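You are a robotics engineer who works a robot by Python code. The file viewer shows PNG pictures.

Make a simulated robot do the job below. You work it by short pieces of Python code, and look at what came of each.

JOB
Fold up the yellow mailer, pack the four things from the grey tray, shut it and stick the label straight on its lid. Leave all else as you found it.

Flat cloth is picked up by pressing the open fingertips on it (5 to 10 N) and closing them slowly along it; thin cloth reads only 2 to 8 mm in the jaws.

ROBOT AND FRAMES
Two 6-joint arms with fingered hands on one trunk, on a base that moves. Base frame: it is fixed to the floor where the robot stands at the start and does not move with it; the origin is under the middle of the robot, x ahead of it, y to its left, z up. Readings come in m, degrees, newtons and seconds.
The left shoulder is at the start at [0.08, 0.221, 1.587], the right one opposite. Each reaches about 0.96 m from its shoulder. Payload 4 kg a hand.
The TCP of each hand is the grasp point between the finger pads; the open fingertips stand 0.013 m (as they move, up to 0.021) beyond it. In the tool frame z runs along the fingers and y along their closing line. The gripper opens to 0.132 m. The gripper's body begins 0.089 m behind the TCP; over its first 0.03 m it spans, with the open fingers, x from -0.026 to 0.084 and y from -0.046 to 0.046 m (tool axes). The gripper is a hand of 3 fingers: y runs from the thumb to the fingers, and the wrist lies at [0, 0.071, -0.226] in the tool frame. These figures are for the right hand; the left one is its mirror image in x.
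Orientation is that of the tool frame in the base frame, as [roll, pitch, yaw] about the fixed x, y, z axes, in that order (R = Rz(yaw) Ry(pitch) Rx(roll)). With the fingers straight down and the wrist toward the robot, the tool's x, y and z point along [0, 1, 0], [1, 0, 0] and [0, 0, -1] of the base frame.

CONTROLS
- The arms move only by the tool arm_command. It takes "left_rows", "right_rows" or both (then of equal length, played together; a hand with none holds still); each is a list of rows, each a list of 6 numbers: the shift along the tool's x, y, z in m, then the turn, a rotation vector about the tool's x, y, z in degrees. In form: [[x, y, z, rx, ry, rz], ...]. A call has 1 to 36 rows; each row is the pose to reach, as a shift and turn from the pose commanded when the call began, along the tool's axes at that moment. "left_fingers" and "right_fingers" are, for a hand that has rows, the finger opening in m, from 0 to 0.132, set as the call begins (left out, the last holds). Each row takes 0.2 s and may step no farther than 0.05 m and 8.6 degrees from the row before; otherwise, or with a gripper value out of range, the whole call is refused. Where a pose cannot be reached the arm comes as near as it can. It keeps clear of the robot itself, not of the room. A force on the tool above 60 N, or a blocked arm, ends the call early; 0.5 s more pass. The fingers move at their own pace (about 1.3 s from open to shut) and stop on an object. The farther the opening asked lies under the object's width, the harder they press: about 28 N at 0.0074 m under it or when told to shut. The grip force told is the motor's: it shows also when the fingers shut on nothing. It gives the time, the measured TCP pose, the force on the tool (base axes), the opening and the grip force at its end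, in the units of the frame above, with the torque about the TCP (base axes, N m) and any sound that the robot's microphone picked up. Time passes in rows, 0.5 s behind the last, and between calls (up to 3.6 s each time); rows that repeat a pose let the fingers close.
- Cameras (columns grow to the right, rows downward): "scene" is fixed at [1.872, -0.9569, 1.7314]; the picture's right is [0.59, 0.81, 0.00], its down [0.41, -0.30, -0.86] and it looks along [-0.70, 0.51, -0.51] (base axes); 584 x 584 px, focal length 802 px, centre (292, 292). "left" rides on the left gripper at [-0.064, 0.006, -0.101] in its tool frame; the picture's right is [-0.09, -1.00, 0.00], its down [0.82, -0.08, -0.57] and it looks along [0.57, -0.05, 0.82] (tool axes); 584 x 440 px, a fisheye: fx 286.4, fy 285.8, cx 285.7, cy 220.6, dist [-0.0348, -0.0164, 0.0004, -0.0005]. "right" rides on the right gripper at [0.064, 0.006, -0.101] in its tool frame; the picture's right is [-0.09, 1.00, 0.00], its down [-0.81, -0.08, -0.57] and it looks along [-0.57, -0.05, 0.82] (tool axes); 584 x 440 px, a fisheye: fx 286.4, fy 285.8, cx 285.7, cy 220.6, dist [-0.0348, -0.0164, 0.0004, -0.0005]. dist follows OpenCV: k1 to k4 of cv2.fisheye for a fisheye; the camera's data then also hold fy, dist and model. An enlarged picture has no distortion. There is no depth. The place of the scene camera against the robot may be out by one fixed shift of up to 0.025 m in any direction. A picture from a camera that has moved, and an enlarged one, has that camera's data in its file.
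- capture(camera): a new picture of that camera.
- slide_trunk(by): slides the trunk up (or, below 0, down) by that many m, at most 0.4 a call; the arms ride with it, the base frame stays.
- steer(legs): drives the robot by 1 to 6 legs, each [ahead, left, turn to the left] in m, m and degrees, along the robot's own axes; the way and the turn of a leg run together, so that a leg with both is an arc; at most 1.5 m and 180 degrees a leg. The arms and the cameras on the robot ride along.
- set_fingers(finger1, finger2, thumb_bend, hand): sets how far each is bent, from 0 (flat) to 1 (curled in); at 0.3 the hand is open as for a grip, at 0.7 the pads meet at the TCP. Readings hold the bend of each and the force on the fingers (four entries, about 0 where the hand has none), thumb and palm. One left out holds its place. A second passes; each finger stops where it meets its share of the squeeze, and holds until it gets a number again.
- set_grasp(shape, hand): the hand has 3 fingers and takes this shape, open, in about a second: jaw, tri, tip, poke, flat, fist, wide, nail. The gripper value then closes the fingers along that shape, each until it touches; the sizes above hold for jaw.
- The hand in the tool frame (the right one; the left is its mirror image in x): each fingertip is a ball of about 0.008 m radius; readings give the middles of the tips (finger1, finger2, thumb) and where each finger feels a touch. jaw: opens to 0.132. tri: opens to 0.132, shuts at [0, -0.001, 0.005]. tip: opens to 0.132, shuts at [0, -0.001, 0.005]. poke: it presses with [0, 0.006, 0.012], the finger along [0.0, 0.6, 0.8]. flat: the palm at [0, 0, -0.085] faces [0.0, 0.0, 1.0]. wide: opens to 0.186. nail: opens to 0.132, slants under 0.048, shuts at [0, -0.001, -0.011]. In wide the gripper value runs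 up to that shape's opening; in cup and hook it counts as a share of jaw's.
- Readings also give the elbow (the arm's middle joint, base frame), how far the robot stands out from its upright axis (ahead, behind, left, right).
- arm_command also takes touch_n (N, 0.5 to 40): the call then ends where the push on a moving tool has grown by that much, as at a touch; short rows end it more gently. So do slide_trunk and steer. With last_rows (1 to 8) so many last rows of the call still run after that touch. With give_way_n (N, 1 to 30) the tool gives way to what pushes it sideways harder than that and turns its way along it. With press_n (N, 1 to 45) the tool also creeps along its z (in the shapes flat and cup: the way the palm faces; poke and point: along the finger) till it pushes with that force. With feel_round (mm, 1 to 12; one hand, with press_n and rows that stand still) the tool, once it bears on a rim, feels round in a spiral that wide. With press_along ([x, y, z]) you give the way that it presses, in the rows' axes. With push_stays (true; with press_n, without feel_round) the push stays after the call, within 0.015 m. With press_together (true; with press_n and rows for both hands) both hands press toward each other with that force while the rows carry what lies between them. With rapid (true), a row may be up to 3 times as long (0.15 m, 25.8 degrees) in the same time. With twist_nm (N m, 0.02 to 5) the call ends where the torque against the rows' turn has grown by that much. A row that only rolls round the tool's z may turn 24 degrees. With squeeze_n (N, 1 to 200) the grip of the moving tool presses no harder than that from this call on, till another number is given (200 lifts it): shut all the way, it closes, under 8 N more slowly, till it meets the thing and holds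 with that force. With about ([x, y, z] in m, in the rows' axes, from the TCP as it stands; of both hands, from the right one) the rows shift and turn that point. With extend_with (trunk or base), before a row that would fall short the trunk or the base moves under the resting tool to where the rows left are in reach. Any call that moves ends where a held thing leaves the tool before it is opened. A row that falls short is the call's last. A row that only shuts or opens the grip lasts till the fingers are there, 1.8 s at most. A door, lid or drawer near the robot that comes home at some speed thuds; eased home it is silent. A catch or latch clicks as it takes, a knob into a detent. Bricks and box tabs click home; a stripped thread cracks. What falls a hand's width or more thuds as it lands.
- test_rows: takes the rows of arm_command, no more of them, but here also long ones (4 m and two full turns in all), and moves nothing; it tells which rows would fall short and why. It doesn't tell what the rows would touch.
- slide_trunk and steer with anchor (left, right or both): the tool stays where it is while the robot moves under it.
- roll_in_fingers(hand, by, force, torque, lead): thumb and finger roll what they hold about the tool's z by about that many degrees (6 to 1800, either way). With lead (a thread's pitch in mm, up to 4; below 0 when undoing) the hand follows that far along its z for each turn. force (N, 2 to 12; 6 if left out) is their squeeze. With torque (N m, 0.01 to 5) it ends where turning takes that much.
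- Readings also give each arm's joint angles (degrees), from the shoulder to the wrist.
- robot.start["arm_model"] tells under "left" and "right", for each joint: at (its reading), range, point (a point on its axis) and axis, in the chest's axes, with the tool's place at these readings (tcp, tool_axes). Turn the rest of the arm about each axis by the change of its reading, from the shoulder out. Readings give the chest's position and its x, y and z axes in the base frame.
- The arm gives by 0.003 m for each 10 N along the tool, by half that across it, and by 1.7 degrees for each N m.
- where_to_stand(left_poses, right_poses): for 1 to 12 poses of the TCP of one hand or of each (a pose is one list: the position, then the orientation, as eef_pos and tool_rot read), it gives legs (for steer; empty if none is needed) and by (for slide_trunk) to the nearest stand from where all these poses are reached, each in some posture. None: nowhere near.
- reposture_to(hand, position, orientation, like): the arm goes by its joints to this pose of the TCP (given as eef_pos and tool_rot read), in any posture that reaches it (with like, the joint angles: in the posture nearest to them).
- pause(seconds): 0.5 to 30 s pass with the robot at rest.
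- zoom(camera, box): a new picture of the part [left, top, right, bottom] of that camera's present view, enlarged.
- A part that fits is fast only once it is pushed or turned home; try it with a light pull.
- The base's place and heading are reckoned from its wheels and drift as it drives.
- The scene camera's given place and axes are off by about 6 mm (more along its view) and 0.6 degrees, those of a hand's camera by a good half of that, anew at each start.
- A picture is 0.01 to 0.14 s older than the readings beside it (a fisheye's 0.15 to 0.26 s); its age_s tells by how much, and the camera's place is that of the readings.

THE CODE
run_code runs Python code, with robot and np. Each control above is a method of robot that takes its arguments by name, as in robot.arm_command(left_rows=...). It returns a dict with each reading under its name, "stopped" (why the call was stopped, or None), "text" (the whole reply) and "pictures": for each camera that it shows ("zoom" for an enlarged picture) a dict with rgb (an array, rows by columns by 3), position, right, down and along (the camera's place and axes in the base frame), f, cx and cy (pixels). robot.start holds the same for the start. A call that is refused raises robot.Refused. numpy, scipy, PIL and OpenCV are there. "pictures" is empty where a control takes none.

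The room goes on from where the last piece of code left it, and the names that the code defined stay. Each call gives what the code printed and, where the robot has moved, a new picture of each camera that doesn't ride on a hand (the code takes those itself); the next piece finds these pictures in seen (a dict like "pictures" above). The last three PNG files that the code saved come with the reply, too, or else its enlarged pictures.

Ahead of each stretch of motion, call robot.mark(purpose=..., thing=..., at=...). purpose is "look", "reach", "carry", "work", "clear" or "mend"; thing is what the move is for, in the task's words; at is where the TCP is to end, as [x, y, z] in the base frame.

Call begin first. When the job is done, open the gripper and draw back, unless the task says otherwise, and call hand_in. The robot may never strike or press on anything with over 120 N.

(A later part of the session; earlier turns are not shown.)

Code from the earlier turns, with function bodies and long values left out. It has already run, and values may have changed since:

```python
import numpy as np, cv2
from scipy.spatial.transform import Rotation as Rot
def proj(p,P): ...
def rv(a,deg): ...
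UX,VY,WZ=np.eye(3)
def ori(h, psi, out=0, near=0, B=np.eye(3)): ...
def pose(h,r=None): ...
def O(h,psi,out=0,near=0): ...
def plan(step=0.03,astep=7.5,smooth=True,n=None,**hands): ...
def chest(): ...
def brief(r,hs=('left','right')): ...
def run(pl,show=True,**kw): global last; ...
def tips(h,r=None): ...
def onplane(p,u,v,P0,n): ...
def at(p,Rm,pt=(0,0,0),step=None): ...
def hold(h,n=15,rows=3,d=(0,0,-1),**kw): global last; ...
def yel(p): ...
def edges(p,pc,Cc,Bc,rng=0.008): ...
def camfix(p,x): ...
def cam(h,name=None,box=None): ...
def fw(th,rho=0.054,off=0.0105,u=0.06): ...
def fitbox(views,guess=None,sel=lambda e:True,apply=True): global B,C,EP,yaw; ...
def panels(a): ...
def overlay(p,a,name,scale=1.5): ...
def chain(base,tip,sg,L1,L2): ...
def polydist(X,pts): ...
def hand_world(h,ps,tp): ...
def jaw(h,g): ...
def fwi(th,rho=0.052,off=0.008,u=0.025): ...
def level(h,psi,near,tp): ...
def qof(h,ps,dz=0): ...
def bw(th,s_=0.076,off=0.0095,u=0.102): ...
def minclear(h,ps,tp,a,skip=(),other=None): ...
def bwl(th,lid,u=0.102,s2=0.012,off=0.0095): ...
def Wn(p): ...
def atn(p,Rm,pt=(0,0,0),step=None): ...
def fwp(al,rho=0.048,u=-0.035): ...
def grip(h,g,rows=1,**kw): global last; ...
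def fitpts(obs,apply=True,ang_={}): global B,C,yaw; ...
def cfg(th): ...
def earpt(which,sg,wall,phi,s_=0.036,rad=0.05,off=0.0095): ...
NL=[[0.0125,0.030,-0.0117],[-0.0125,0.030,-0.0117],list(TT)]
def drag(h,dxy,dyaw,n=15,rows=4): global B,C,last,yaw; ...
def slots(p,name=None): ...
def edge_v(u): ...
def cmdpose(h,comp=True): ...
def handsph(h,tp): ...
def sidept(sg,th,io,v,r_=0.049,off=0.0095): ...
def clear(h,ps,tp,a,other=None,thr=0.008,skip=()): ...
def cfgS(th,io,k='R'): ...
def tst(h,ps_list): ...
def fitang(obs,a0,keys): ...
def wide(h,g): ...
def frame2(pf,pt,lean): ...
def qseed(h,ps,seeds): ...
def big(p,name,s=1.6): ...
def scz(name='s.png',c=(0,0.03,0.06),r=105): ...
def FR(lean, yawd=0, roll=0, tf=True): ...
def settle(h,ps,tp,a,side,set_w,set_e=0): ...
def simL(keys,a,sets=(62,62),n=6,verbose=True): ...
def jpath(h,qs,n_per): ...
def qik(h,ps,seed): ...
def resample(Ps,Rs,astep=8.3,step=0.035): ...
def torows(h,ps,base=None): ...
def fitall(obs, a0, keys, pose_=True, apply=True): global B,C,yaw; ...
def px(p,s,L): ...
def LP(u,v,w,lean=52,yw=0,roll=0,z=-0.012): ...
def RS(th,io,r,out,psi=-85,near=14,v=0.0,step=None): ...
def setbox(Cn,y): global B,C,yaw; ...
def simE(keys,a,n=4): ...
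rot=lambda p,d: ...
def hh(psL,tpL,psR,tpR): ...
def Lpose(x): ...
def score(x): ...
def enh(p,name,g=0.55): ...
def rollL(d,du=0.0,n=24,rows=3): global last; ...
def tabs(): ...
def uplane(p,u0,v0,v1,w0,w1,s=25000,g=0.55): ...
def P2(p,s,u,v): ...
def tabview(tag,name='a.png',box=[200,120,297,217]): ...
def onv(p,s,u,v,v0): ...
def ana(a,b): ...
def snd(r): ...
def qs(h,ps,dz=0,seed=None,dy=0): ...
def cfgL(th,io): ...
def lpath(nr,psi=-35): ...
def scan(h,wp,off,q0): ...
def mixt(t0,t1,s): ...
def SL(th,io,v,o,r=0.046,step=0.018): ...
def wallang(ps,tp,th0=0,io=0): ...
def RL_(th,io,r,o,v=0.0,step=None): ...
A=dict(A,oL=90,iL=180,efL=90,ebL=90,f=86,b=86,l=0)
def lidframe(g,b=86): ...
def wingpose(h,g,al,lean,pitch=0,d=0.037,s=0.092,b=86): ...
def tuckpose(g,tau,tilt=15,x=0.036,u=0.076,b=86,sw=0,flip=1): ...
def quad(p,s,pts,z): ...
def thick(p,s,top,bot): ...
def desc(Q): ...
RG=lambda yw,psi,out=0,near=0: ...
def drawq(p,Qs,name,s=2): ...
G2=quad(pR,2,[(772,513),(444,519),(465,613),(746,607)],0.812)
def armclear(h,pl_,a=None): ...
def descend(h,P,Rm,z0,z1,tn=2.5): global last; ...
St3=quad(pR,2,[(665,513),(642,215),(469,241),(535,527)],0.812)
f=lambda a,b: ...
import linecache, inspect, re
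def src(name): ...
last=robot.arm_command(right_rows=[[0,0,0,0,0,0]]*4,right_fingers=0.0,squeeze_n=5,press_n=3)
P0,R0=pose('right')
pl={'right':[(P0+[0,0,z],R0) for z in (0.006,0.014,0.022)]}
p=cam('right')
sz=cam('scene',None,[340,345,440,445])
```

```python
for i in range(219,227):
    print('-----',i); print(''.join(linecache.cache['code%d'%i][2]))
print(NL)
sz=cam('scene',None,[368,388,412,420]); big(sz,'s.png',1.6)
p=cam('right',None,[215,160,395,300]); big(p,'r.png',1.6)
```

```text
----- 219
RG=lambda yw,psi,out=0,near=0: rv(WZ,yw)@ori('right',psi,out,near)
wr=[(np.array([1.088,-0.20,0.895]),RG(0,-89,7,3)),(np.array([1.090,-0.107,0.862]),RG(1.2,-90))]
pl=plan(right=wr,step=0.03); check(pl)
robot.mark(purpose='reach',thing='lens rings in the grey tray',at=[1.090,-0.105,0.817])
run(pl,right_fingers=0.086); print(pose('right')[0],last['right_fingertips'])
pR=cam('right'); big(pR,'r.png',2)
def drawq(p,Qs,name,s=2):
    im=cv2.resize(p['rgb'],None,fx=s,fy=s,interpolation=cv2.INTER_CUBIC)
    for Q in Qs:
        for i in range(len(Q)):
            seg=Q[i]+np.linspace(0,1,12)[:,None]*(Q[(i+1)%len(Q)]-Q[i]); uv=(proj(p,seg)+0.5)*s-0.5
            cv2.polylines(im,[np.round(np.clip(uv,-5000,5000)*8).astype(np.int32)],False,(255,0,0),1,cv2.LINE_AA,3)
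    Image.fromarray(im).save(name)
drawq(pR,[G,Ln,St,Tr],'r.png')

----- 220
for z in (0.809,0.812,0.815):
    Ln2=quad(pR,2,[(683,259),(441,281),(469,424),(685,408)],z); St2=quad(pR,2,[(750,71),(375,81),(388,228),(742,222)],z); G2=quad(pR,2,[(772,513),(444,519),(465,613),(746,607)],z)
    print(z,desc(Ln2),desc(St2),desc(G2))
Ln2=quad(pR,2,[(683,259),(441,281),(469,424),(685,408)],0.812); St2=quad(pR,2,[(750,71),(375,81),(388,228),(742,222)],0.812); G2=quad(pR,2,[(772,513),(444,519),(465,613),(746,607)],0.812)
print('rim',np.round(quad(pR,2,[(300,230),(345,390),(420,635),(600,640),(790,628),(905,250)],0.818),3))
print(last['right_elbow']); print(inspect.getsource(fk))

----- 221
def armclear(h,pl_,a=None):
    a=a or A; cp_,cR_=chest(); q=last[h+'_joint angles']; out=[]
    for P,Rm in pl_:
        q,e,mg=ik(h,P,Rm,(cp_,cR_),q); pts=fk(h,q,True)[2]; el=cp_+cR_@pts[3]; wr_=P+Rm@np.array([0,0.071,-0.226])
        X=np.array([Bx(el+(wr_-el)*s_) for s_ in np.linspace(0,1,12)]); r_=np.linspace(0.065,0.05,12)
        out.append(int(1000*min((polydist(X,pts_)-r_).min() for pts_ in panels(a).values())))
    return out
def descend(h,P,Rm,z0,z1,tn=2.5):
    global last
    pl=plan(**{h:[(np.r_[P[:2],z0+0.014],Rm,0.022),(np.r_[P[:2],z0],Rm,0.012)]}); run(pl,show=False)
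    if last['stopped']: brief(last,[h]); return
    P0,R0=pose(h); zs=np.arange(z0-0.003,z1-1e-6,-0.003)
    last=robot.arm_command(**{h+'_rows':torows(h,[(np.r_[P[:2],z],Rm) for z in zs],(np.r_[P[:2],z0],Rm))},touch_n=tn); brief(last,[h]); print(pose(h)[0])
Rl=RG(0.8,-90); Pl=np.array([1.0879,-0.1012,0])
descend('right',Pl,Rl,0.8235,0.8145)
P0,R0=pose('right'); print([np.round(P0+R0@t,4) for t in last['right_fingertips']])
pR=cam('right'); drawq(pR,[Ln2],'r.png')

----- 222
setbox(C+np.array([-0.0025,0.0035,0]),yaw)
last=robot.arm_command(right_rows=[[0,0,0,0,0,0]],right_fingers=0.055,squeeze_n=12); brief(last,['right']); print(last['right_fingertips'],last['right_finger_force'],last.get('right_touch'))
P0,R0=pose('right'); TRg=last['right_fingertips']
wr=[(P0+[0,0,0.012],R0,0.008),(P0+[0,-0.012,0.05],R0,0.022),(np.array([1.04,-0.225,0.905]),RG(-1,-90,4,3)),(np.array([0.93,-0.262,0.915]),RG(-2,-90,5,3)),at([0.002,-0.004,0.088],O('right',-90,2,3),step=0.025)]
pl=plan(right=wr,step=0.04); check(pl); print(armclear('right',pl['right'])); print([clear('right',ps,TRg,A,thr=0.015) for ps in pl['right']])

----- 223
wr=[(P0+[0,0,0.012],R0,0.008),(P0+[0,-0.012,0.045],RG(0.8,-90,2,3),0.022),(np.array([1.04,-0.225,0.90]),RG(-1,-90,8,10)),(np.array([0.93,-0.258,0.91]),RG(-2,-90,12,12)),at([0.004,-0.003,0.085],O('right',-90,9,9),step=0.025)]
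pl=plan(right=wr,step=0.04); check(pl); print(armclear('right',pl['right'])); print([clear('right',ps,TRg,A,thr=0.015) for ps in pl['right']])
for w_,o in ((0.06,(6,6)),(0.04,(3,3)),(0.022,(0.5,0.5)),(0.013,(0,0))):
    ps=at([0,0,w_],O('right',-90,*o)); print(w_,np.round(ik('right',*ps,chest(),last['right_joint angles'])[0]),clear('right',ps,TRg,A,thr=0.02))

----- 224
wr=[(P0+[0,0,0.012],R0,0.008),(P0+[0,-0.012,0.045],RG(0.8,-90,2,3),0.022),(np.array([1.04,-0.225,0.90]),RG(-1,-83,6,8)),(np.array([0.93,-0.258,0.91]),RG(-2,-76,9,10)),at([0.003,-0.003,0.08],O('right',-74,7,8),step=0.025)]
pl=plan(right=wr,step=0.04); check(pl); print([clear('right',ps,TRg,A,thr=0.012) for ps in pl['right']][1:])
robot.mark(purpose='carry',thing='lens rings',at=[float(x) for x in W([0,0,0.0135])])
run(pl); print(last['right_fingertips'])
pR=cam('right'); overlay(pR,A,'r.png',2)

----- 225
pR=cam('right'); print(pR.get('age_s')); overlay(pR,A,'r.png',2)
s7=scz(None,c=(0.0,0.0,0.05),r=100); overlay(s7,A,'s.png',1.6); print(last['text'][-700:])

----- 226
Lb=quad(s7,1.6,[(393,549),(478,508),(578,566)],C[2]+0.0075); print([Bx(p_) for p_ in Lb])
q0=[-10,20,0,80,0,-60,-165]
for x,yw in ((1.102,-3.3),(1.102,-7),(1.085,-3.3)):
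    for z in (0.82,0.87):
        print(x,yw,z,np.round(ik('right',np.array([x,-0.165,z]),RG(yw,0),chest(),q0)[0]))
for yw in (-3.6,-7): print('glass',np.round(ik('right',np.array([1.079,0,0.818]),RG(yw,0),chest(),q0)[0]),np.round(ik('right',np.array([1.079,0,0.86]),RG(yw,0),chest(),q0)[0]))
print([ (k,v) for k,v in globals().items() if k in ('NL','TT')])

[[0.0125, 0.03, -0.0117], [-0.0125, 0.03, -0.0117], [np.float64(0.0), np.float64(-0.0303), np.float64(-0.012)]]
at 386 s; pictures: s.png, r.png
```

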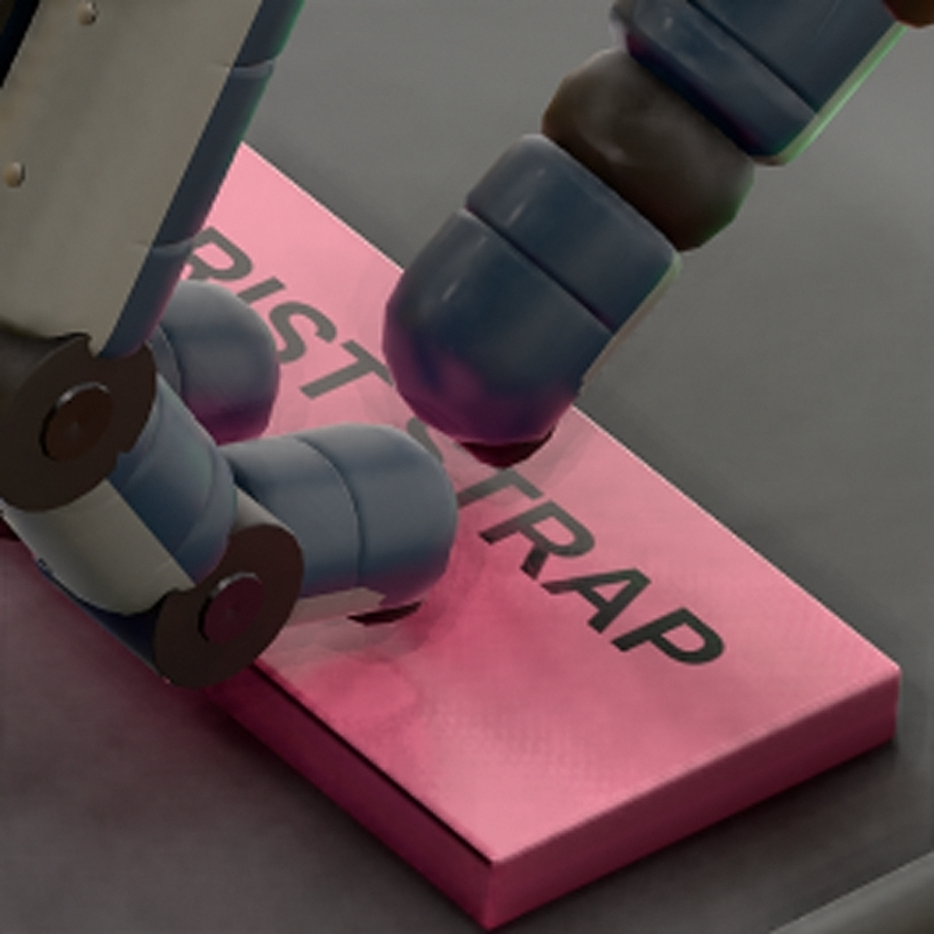

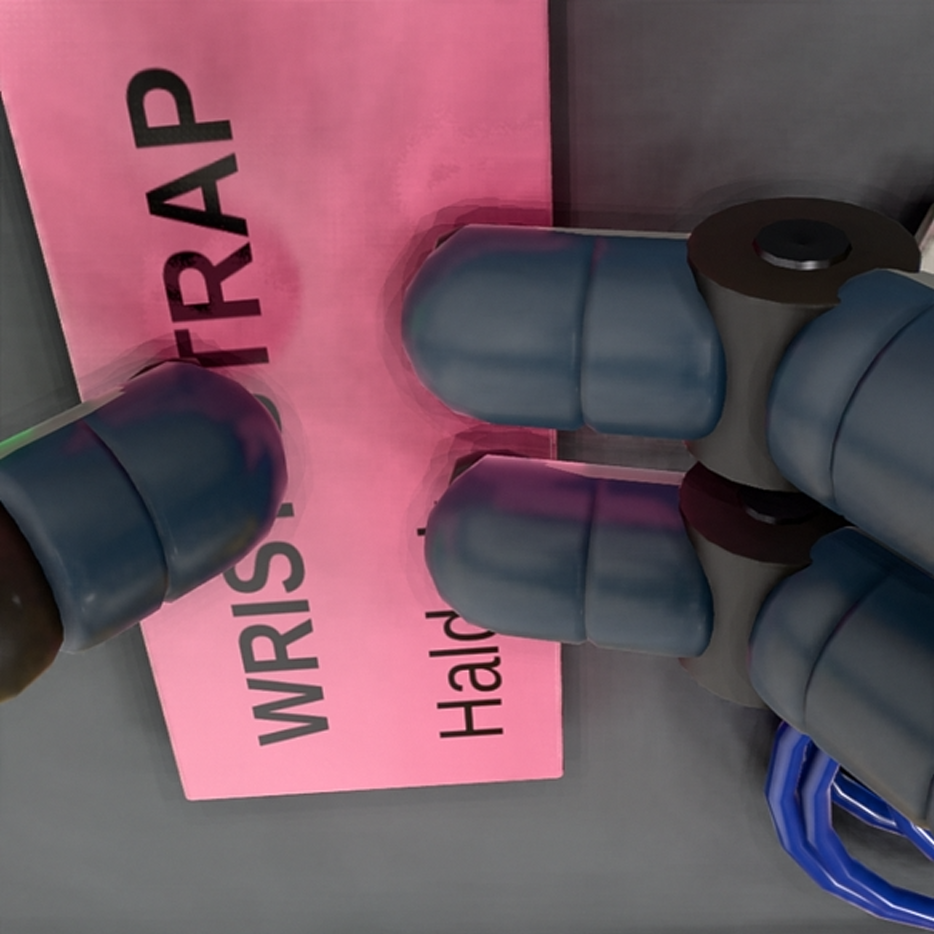

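```python
pR=cam('right')
St4=quad(pR,1.6,[(523,469),(516,193),(335,213),(401,476)],0.811); print(desc(St4), desc(St3))
drawq(pR,[St4,G2],'r.png')
cp,cR=chest()
for x in (1.082,1.088,1.094):
    print(x,qs('right',(np.array([x,-0.166,0.816]),RG(-4.5,0))), qs('right',(np.array([x,-0.166,0.85]),RG(-4.5,0))))
for o in ((0,0,0),(0,0,6),(-10,0,4)):
    ps=at([0.008,0.003,0.02],O('right',*o)); print(o,qs('right',ps),clear('right',ps,jaw('right',0.045),A,thr=0.02),'|',clear('right',ps,jaw('right',0.07),A,thr=0.02))
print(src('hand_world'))
```

```text
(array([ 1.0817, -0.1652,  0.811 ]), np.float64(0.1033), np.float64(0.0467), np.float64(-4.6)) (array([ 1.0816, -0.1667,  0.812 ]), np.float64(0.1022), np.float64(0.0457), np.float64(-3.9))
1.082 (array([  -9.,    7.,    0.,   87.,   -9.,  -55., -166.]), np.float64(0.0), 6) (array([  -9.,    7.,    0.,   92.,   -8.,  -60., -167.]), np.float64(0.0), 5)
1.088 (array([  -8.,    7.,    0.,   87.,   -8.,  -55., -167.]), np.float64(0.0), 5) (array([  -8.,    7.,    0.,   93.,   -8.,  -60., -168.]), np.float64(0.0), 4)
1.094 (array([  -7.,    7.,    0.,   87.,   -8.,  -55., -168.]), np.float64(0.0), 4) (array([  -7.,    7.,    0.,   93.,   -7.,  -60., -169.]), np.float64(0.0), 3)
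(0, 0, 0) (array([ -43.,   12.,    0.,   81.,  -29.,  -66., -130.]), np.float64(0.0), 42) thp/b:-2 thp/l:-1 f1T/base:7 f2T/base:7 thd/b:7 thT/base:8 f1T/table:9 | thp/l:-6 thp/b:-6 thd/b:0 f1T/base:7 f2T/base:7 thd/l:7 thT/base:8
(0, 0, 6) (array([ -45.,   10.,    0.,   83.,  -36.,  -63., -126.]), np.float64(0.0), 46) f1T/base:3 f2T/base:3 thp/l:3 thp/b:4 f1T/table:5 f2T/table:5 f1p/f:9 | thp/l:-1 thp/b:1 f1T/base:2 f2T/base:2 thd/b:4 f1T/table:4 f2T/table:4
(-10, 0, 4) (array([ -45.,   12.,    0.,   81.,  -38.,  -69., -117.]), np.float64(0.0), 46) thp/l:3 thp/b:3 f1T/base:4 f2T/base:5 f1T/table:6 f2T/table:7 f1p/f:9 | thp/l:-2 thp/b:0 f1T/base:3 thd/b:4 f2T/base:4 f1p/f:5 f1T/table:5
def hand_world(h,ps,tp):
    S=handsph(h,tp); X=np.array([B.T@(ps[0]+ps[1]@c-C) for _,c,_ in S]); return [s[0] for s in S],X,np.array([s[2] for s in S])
at 386 s; pictures: r.png
```

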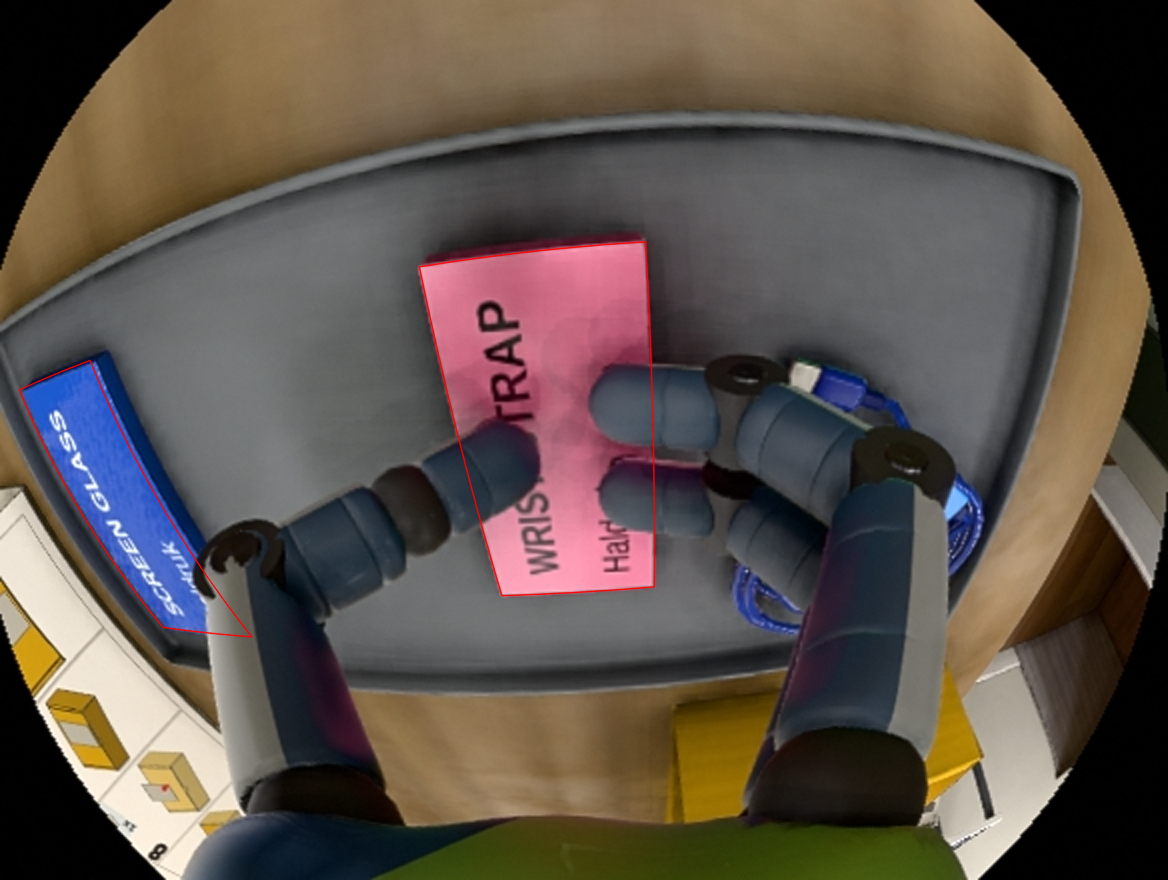

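```python
robot.mark(purpose='mend',thing='wrist strap: grip anew with the pads',at=[1.082,-0.166,0.816])
Rs=rv(WZ,-4.4)@rv(UX,-0.7)@ori('right',0)
print('tip heights',[round((Rs@np.array(t))[2],4) for t in jaw('right',0.05)])
Ps=np.array([1.0820,-0.1665,0])
P0,R0=pose('right')
run(plan(right=[(P0+[-0.003,0,0.014],R0,0.02),(np.r_[Ps[:2],0.848],Rs,0.02)]),squeeze_n=200,right_fingers=0.06,show=False)
last=robot.set_grasp(shape='jaw',hand='right')
run(plan(right=[(np.r_[Ps[:2],0.836],Rs,0.004),(np.r_[Ps[:2],0.825],Rs,0.006)]),right_fingers=0.054)
print(pose('right')[0],last['right_fingertips'])
pR=cam('right'); drawq(pR,[St4],'r.png')
```

```text
tip heights [np.float64(-0.0046), np.float64(-0.0046), np.float64(-0.0044)]
right tcp [0.2584 0.0924 0.0213] F [-0.7129  0.2679  0.1   ] w 0.0511 ff [0.1, 0.1, 0.0, 0.0, 0.0, 0.1]
t 390.1 stopped None ["right joints allow a turn about the tool's z of: [120.0, 0.0]"]
[ 1.0816 -0.1658  0.825 ] [[0.0123, 0.0329, 0.0043], [-0.0127, 0.0331, 0.0051], [-0.0006, -0.0329, 0.0026]]
at 390 s; pictures: scene, r.png
```

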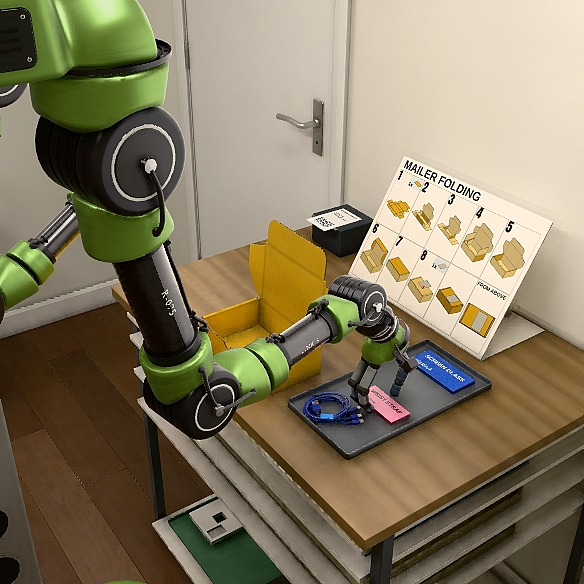

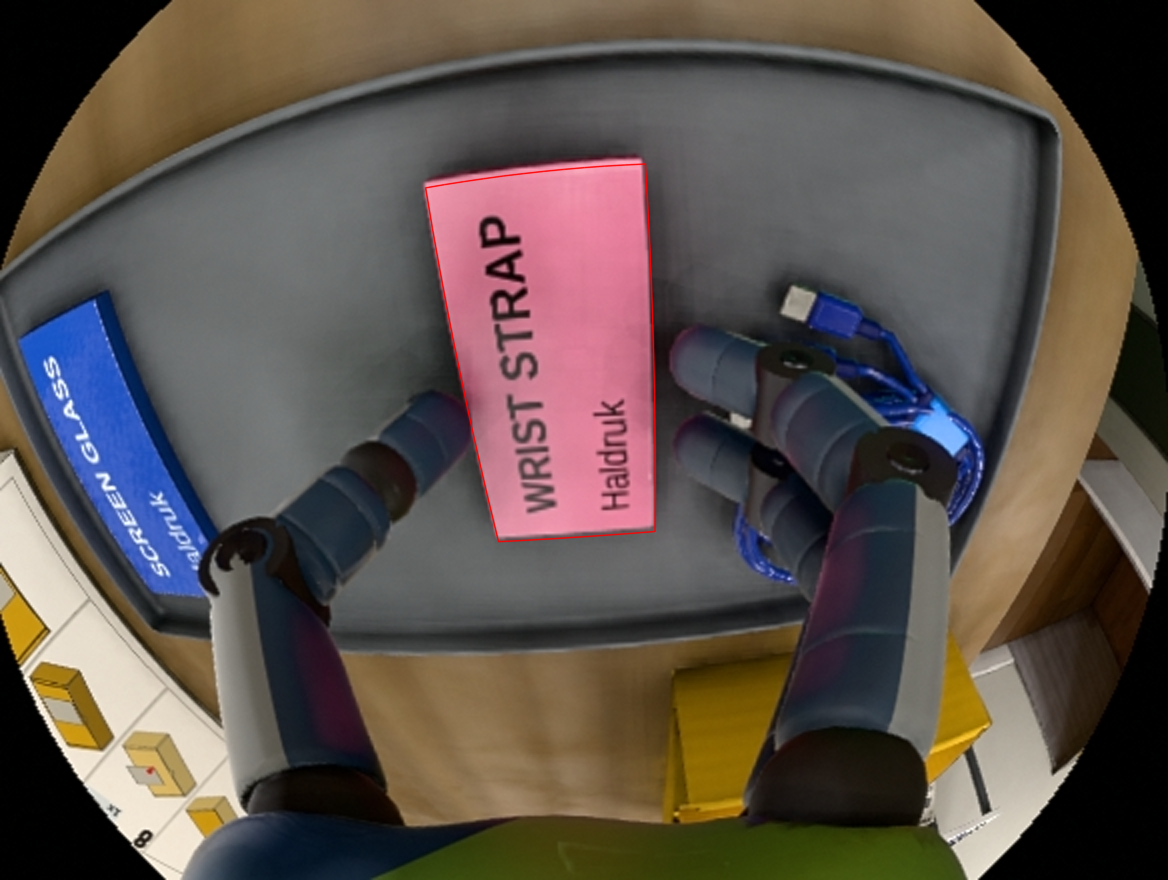

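```python
sz=cam('scene',None,[350,372,414,424]); big(sz,'s.png',1.6)
P0,R0=pose('right'); T=[P0+R0@np.array(t) for t in last['right_fingertips']]
e_=np.array([np.cos(np.radians(-4.4)),np.sin(np.radians(-4.4)),0]); n_=np.array([-e_[1],e_[0],0])
print([round((t-St4.mean(0))@n_,4) for t in T],[round(t[2],4) for t in T], last['right_tool_rot'])
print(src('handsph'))
print(proj(pR,np.array(T))*2)
```

```text
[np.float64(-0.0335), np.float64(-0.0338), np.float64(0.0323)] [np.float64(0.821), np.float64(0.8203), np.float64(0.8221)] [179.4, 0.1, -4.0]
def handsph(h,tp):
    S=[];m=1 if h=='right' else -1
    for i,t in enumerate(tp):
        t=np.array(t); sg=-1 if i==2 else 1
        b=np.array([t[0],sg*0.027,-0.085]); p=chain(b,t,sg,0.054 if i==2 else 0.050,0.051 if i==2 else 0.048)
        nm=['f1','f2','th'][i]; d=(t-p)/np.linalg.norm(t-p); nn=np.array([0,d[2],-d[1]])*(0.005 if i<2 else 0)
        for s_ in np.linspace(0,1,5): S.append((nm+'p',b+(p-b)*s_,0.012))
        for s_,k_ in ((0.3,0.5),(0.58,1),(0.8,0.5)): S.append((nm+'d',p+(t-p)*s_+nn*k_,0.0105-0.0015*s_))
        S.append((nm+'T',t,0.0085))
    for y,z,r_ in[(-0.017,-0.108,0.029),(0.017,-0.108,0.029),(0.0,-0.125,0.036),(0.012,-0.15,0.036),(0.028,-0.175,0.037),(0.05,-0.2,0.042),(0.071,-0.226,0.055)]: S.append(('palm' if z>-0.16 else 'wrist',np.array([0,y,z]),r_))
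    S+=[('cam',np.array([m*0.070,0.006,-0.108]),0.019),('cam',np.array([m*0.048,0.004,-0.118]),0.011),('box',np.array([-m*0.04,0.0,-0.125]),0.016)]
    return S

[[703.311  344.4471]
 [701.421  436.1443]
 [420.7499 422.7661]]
at 390 s; pictures: s.png
```

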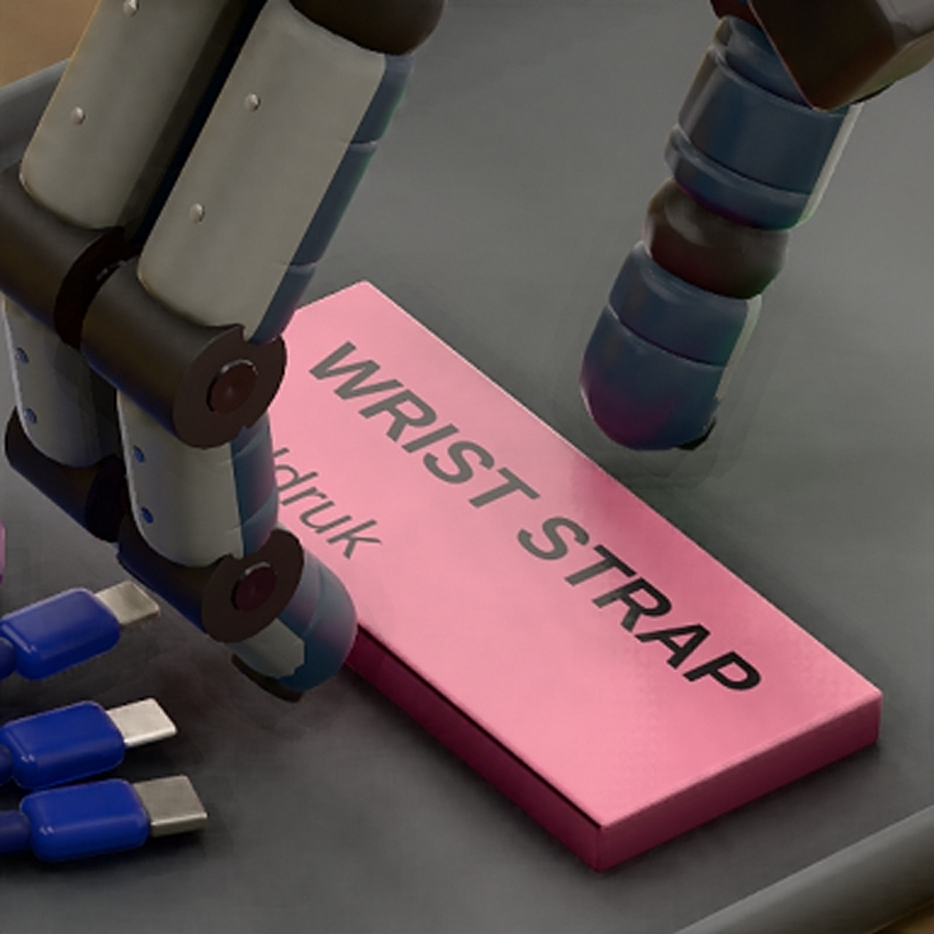

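```python
Rs=rv(WZ,-4.4)@rv(UX,-1.9)@ori('right',0)
Pt=np.array([1.0818,-0.1652,0])
P0,R0=pose('right')
ps=[(np.r_[Pt[:2],z],Rs) for z in (0.8215,0.8185,0.8165)]
last=robot.arm_command(right_rows=torows('right',ps),touch_n=3); brief(last,['right'])
def tipz(h='right'):
    P0,R0=pose(h); T=np.array(last[h+'_fingertips']); tc=last.get(h+'_touch')
    print('tcp',np.round(P0,4),'tipz',[round((P0+R0@t)[2],4) for t in T],'y',T[:,1],'w',last[h+'_gripper_width'],'ff',last[h+'_finger forces'])
    if tc: print('touch rel (mm)',[np.round(1000*(np.array(c)-t),1) if isinstance(c,(list,tuple)) else None for c,t in zip(tc,T)])
tipz()
last=robot.arm_command(right_rows=[[0,0,0,0,0,0]]*3,press_n=22,push_stays=True); brief(last,['right']); tipz()
pR=cam('right'); drawq(pR,[St4],'r.png'); sz=cam('scene',None,[350,378,414,430]); big(sz,'s.png',1.6)
```

```text
right tcp [0.2588 0.0928 0.0157] F [ 0.3042 -0.0863  1.1   ] w 0.0543 ff [0.1, 0.1, 0.0, 0.0, 0.6, 0.0]
t 391.5 stopped stopped in row 3 (right hand): the force on the tool changed by as much as was asked; the commanded pose now lies on the row's line, as far along as the tool got ["right joints allow a turn about the tool's z of: [120.0, 0.0]", "stopped in row 3 (right hand): the force on the tool changed by as much as was asked; the commanded pose now lies on the row's line, as far along as the tool got"]
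tcp [ 1.082  -0.1654  0.8194] tipz [np.float64(0.8161), np.float64(0.8151), np.float64(0.8146)] y [ 0.035   0.0342 -0.0367] w 0.0543 ff [0.1, 0.1, 0.0, 0.0, 0.6, 0.0]
touch rel (mm) [None, None, array([-4.3, -2.6, 10. ])]
right tcp [0.2594 0.0944 0.0154] F [ 1.7391 -0.8218 18.8   ] w 0.0527 ff [0.1, 0.1, 0.1, 0.0, 19.0, 0.0]
t 392.7 stopped None ["right joints allow a turn about the tool's z of: [120.0, 0.0]"]
tcp [ 1.0827 -0.1638  0.8191] tipz [np.float64(0.8149), np.float64(0.8142), np.float64(0.8148)] y [ 0.035   0.0353 -0.0345] w 0.0527 ff [0.1, 0.1, 0.1, 0.0, 19.0, 0.0]
touch rel (mm) [None, None, array([-0.8, -2.6,  9.9])]
at 393 s; pictures: scene, r.png, s.png
```

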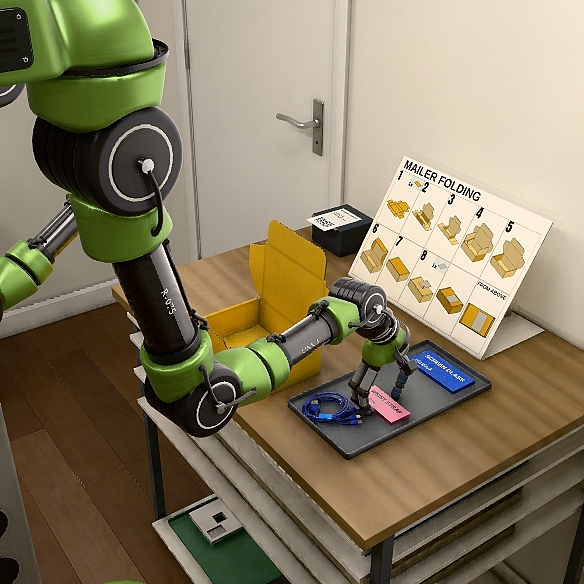

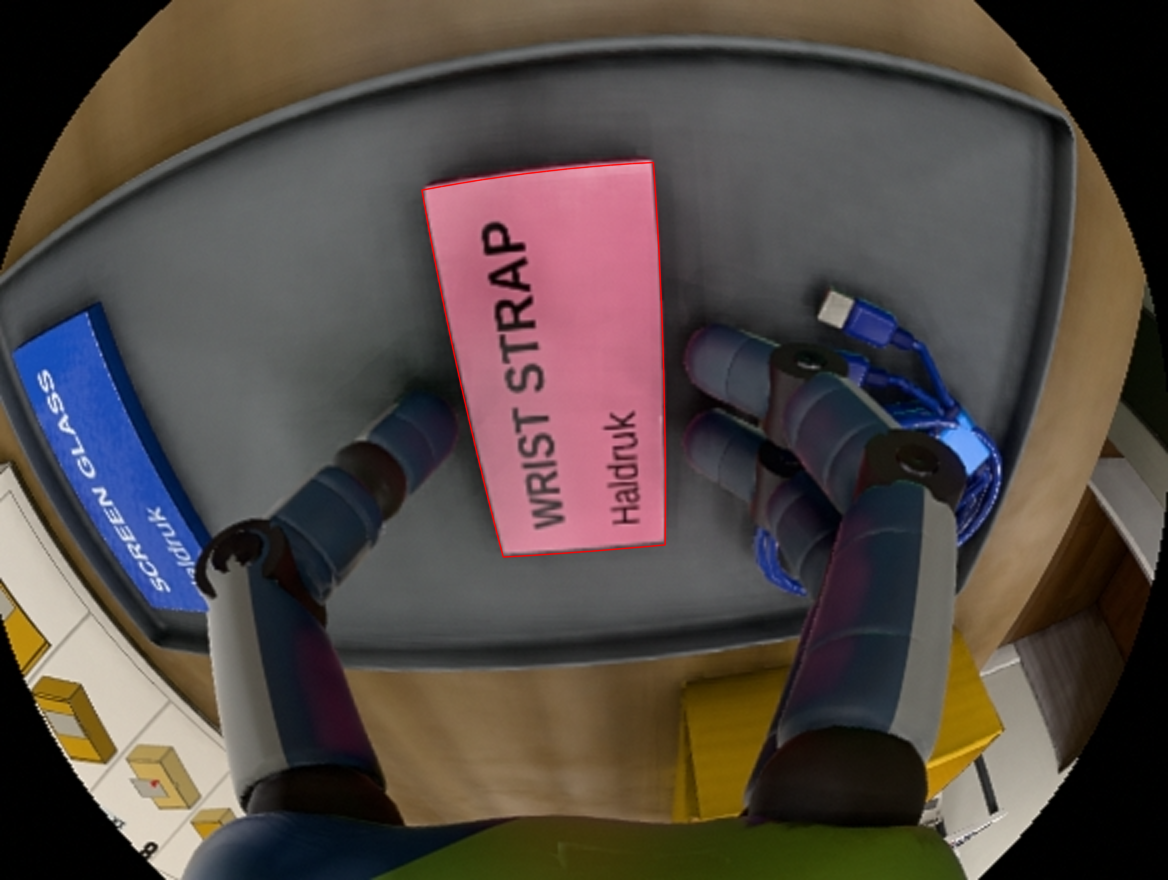

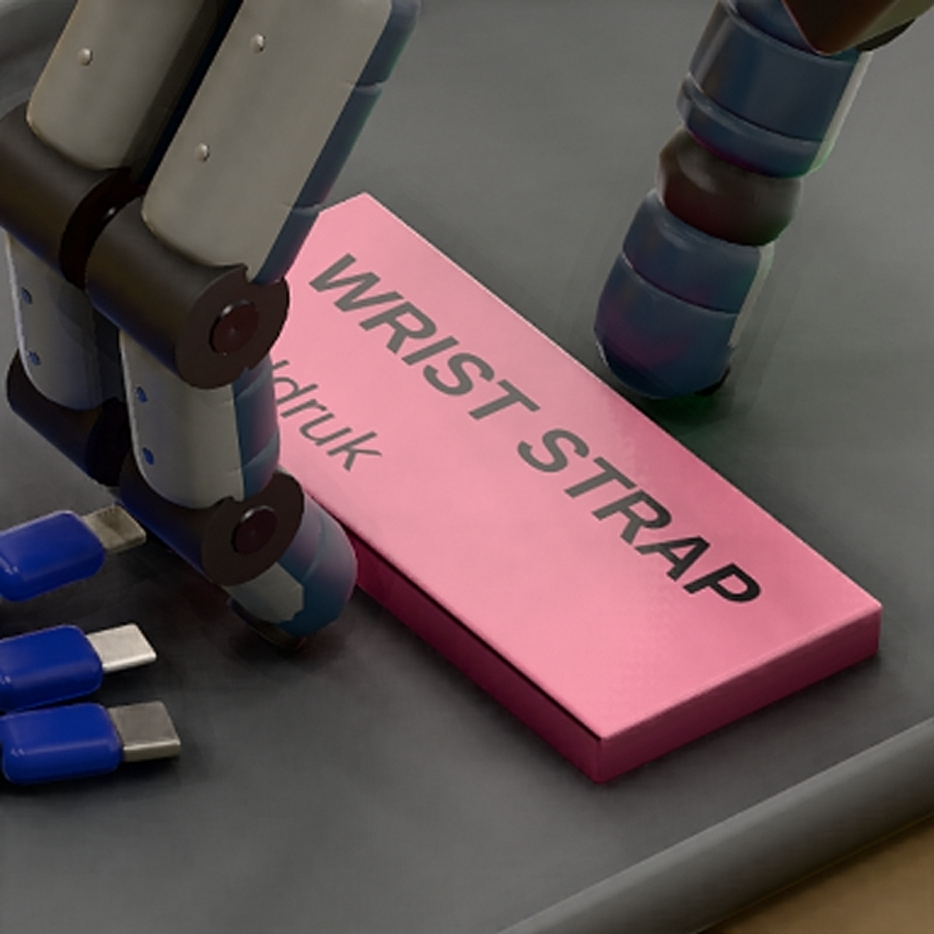

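```python
p=cam('right',None,[230,5,450,105]); big(p,'r.png',1.8); pz=p
print(p['rgb'].shape)
print('rim top',np.round(quad(pR,2,[(400,66),(530,47),(660,41),(800,49),(950,75)],0.818),4))
s=cam('scene',None,[380,370,480,450]); big(s,'s.png',1.6); sz=s
```

```text
(584, 584, 3)
rim top [[ 1.1615 -0.1498  0.818 ]
 [ 1.1586 -0.1737  0.818 ]
 [ 1.1562 -0.197   0.818 ]
 [ 1.1538 -0.2243  0.818 ]
 [ 1.1517 -0.2622  0.818 ]]
at 393 s; pictures: r.png, s.png
```

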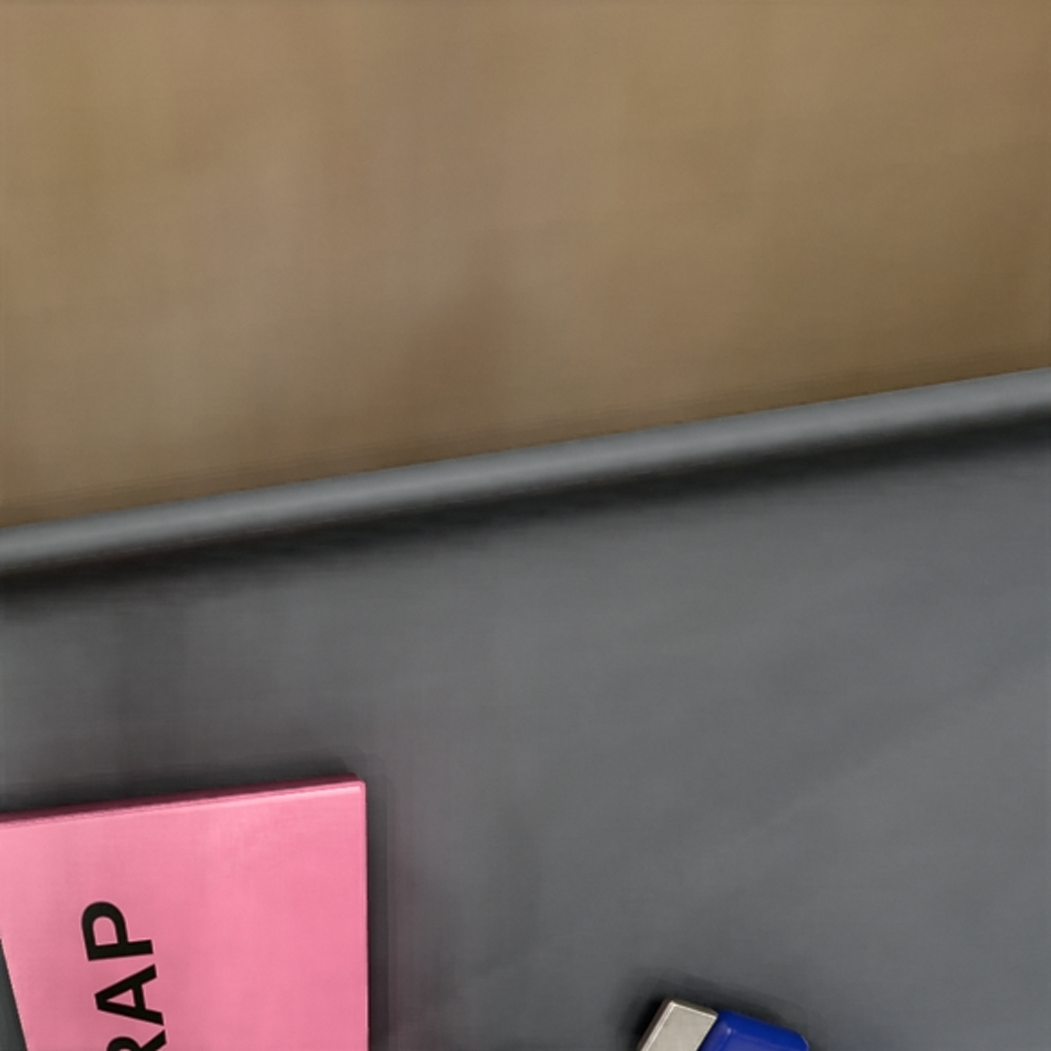

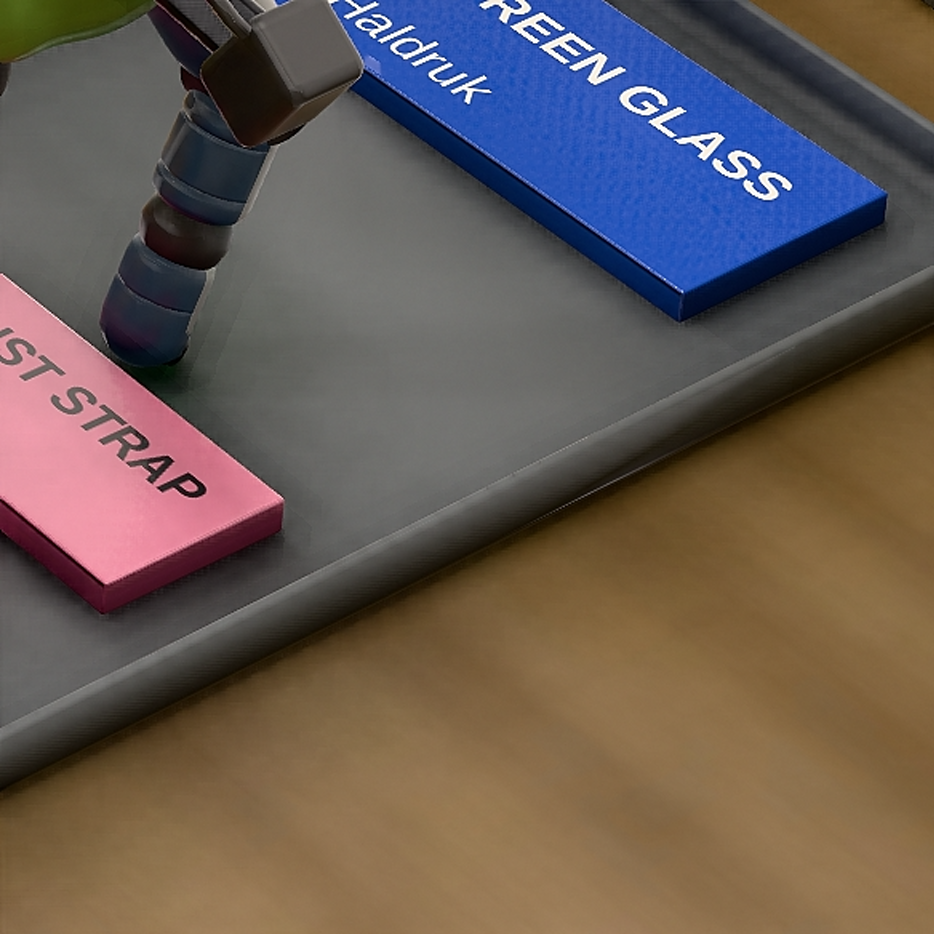

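```python
P0,R0=pose('right')
Rs=rv(WZ,-4.4)@rv(UX,-1.2)@ori('right',0)
dr=np.degrees(Rot.from_matrix(R0.T@Rs).as_rotvec()); print(dr)
def prop_poses(Pg,Rg,c,yw,L,shift,dyaw,angs):
    e_=np.array([np.cos(np.radians(yw)),np.sin(np.radians(yw)),0]); n_=np.array([-e_[1],e_[0],0])
    piv=np.r_[c[:2],0.8047]-e_*L/2; out=[]
    for f,a,dz in angs:
        Rt=rv(n_,-a); Ry=rv(WZ,dyaw*f)
        P=piv+Rt@(Pg-piv)+e_*shift*f+[0,0,dz]; out.append((P,Ry@Rt@Rg))
    return out
pp=prop_poses(np.array([1.082,-0.1655,0.8195]),Rs,St4.mean(0),-4.4,0.103,0.040,-4,[(0,4,0.001),(0.15,10,0.002),(0.55,13.5,0.002),(0.9,13,0.0015),(1,10,0.0005)])
for ps in pp: print(np.round(ps[0],4),qs('right',ps))
```

```text
[-0.4995 -0.195  -0.3033]
[ 1.0808 -0.1654  0.8241] (array([ -11.,    8.,    0.,   87.,  -13.,  -58., -165.]), np.float64(0.0), 7)
[ 1.0846 -0.1657  0.8303] (array([ -13.,    9.,    0.,   86.,  -21.,  -61., -162.]), np.float64(0.0), 10)
[ 1.0991 -0.1668  0.8332] (array([ -13.,   10.,    0.,   86.,  -25.,  -62., -161.]), np.float64(0.0), 11)
[ 1.1132 -0.1679  0.8323] (array([ -11.,    9.,    0.,   86.,  -24.,  -62., -162.]), np.float64(0.0), 10)
[ 1.1185 -0.1683  0.8288] (array([  -9.,    9.,    0.,   87.,  -20.,  -61., -163.]), np.float64(0.0), 9)
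at 393 s; pictures: none, as the robot has not moved
```

```python
last=robot.arm_command(right_rows=[[0,0,0,float(dr[0]),float(dr[1]),float(dr[2])]]*4,right_fingers=0.030,squeeze_n=12,press_n=2); brief(last,['right']); tipz(); print(last['right_finger_force'],last['right_tool_rot'])
pR=cam('right'); drawq(pR,[St4],'r.png')
```

```text
right tcp [0.2577 0.0928 0.0151] F [-0.3042  0.0863  3.    ] w 0.0412 ff [2.0, 2.1, 0.1, 0.0, 6.4, 0.1]
t 394.0 stopped None ["right joints allow a turn about the tool's z of: [120.0, 0.0]"]
tcp [ 1.0809 -0.1654  0.8188] tipz [np.float64(0.8152), np.float64(0.8146), np.float64(0.8139)] y [ 0.0274  0.0289 -0.0282] w 0.0412 ff [2.0, 2.1, 0.1, 0.0, 6.4, 0.1]
touch rel (mm) [array([ 0.1, -4.9,  2.8]), array([ 1. , -6.7,  2.6]), array([0. , 4.1, 4.7])]
5.2 [177.7, -0.2, -4.1]
at 394 s; pictures: scene, r.png
```

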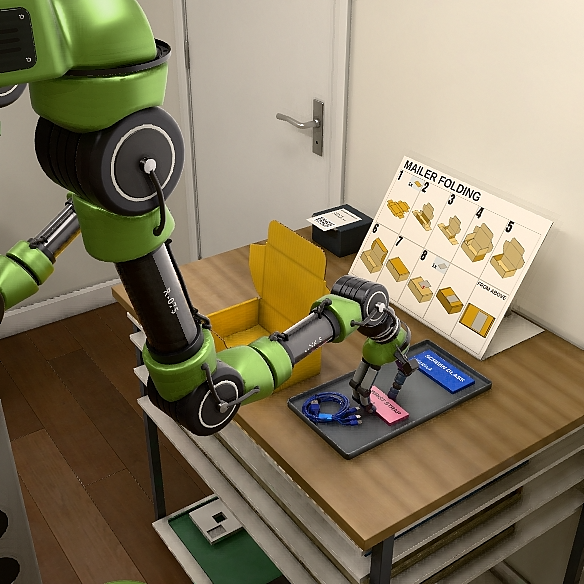

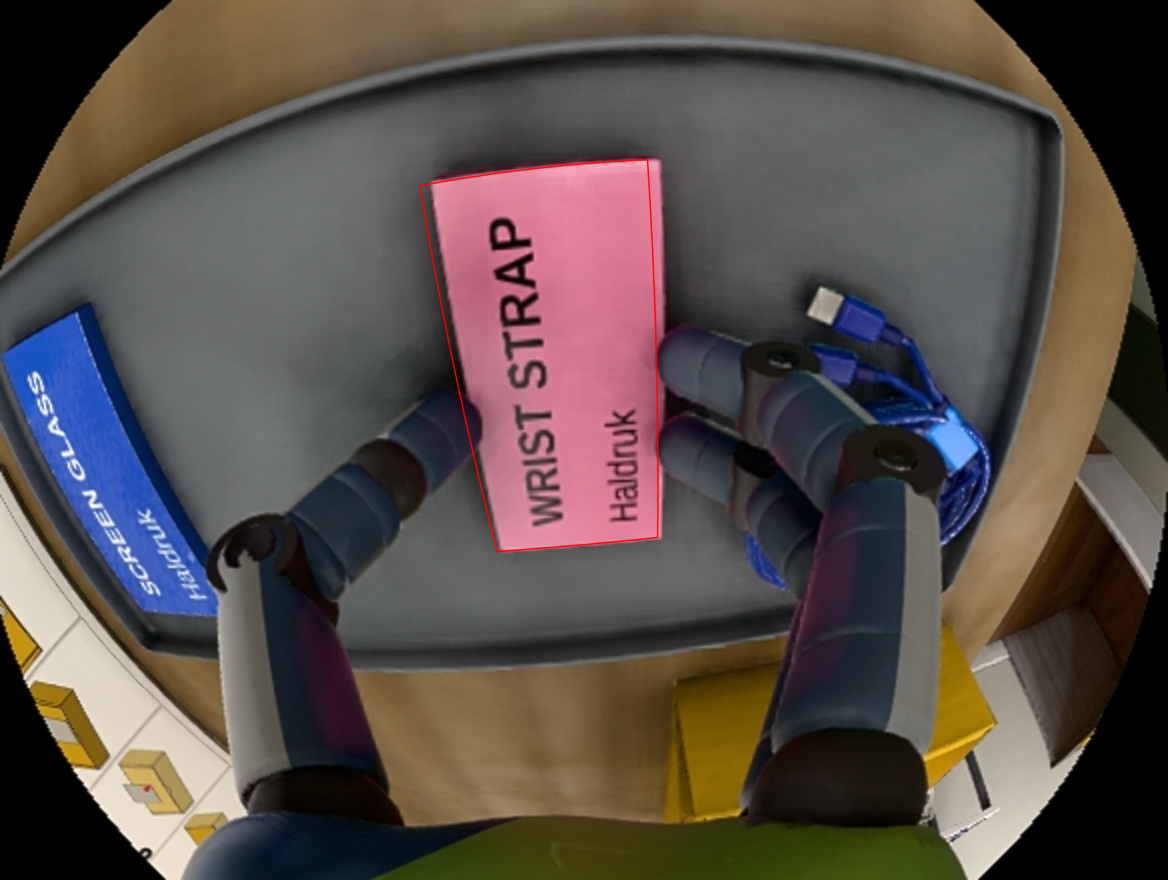

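```python
P0,R0=pose('right'); Pg=P0-np.array([0,0,0.0004])
pp=prop_poses(Pg,R0,St4.mean(0)+[0,-0.001,0],-4.4,0.103,0.040,-1.5,[(0,4,0.001),(0.15,10,0.002),(0.55,13.5,0.002),(0.9,13,0.0015),(1,9.7,0.0003)])
last=robot.arm_command(right_rows=torows('right',pp,(P0-np.array([0,0,0.001]),R0))); brief(last,['right']); tipz(); print(last['right_finger_force'],last['right_tool_rot'])
pR=cam('right'); big(pR,'r.png',2); sz=cam('scene',None,[360,375,440,445]); big(sz,'s.png',1.6)
```

```text
right tcp [0.263  0.0927 0.0245] F [ 0.2225 -0.4904  0.2   ] w 0.0291 ff [0.0, 0.0, 0.0, 0.0, 0.0, 0.0]
t 395.2 stopped stopped in row 4 (right hand): the held thing left the tool; the commanded pose is now the measured one ["right joints allow a turn about the tool's z of: [110.0, 0.0]", 'stopped in row 4 (right hand): the held thing left the tool; the commanded pose is now the measured one']
tcp [ 1.0862 -0.1657  0.8282] tipz [np.float64(0.8273), np.float64(0.8233), np.float64(0.8251)] y [ 0.021   0.0202 -0.0176] w 0.0291 ff [0.0, 0.0, 0.0, 0.0, 0.0, 0.0]
11.9 [177.8, -9.3, -4.7]
at 395 s; pictures: scene, r.png, s.png
```

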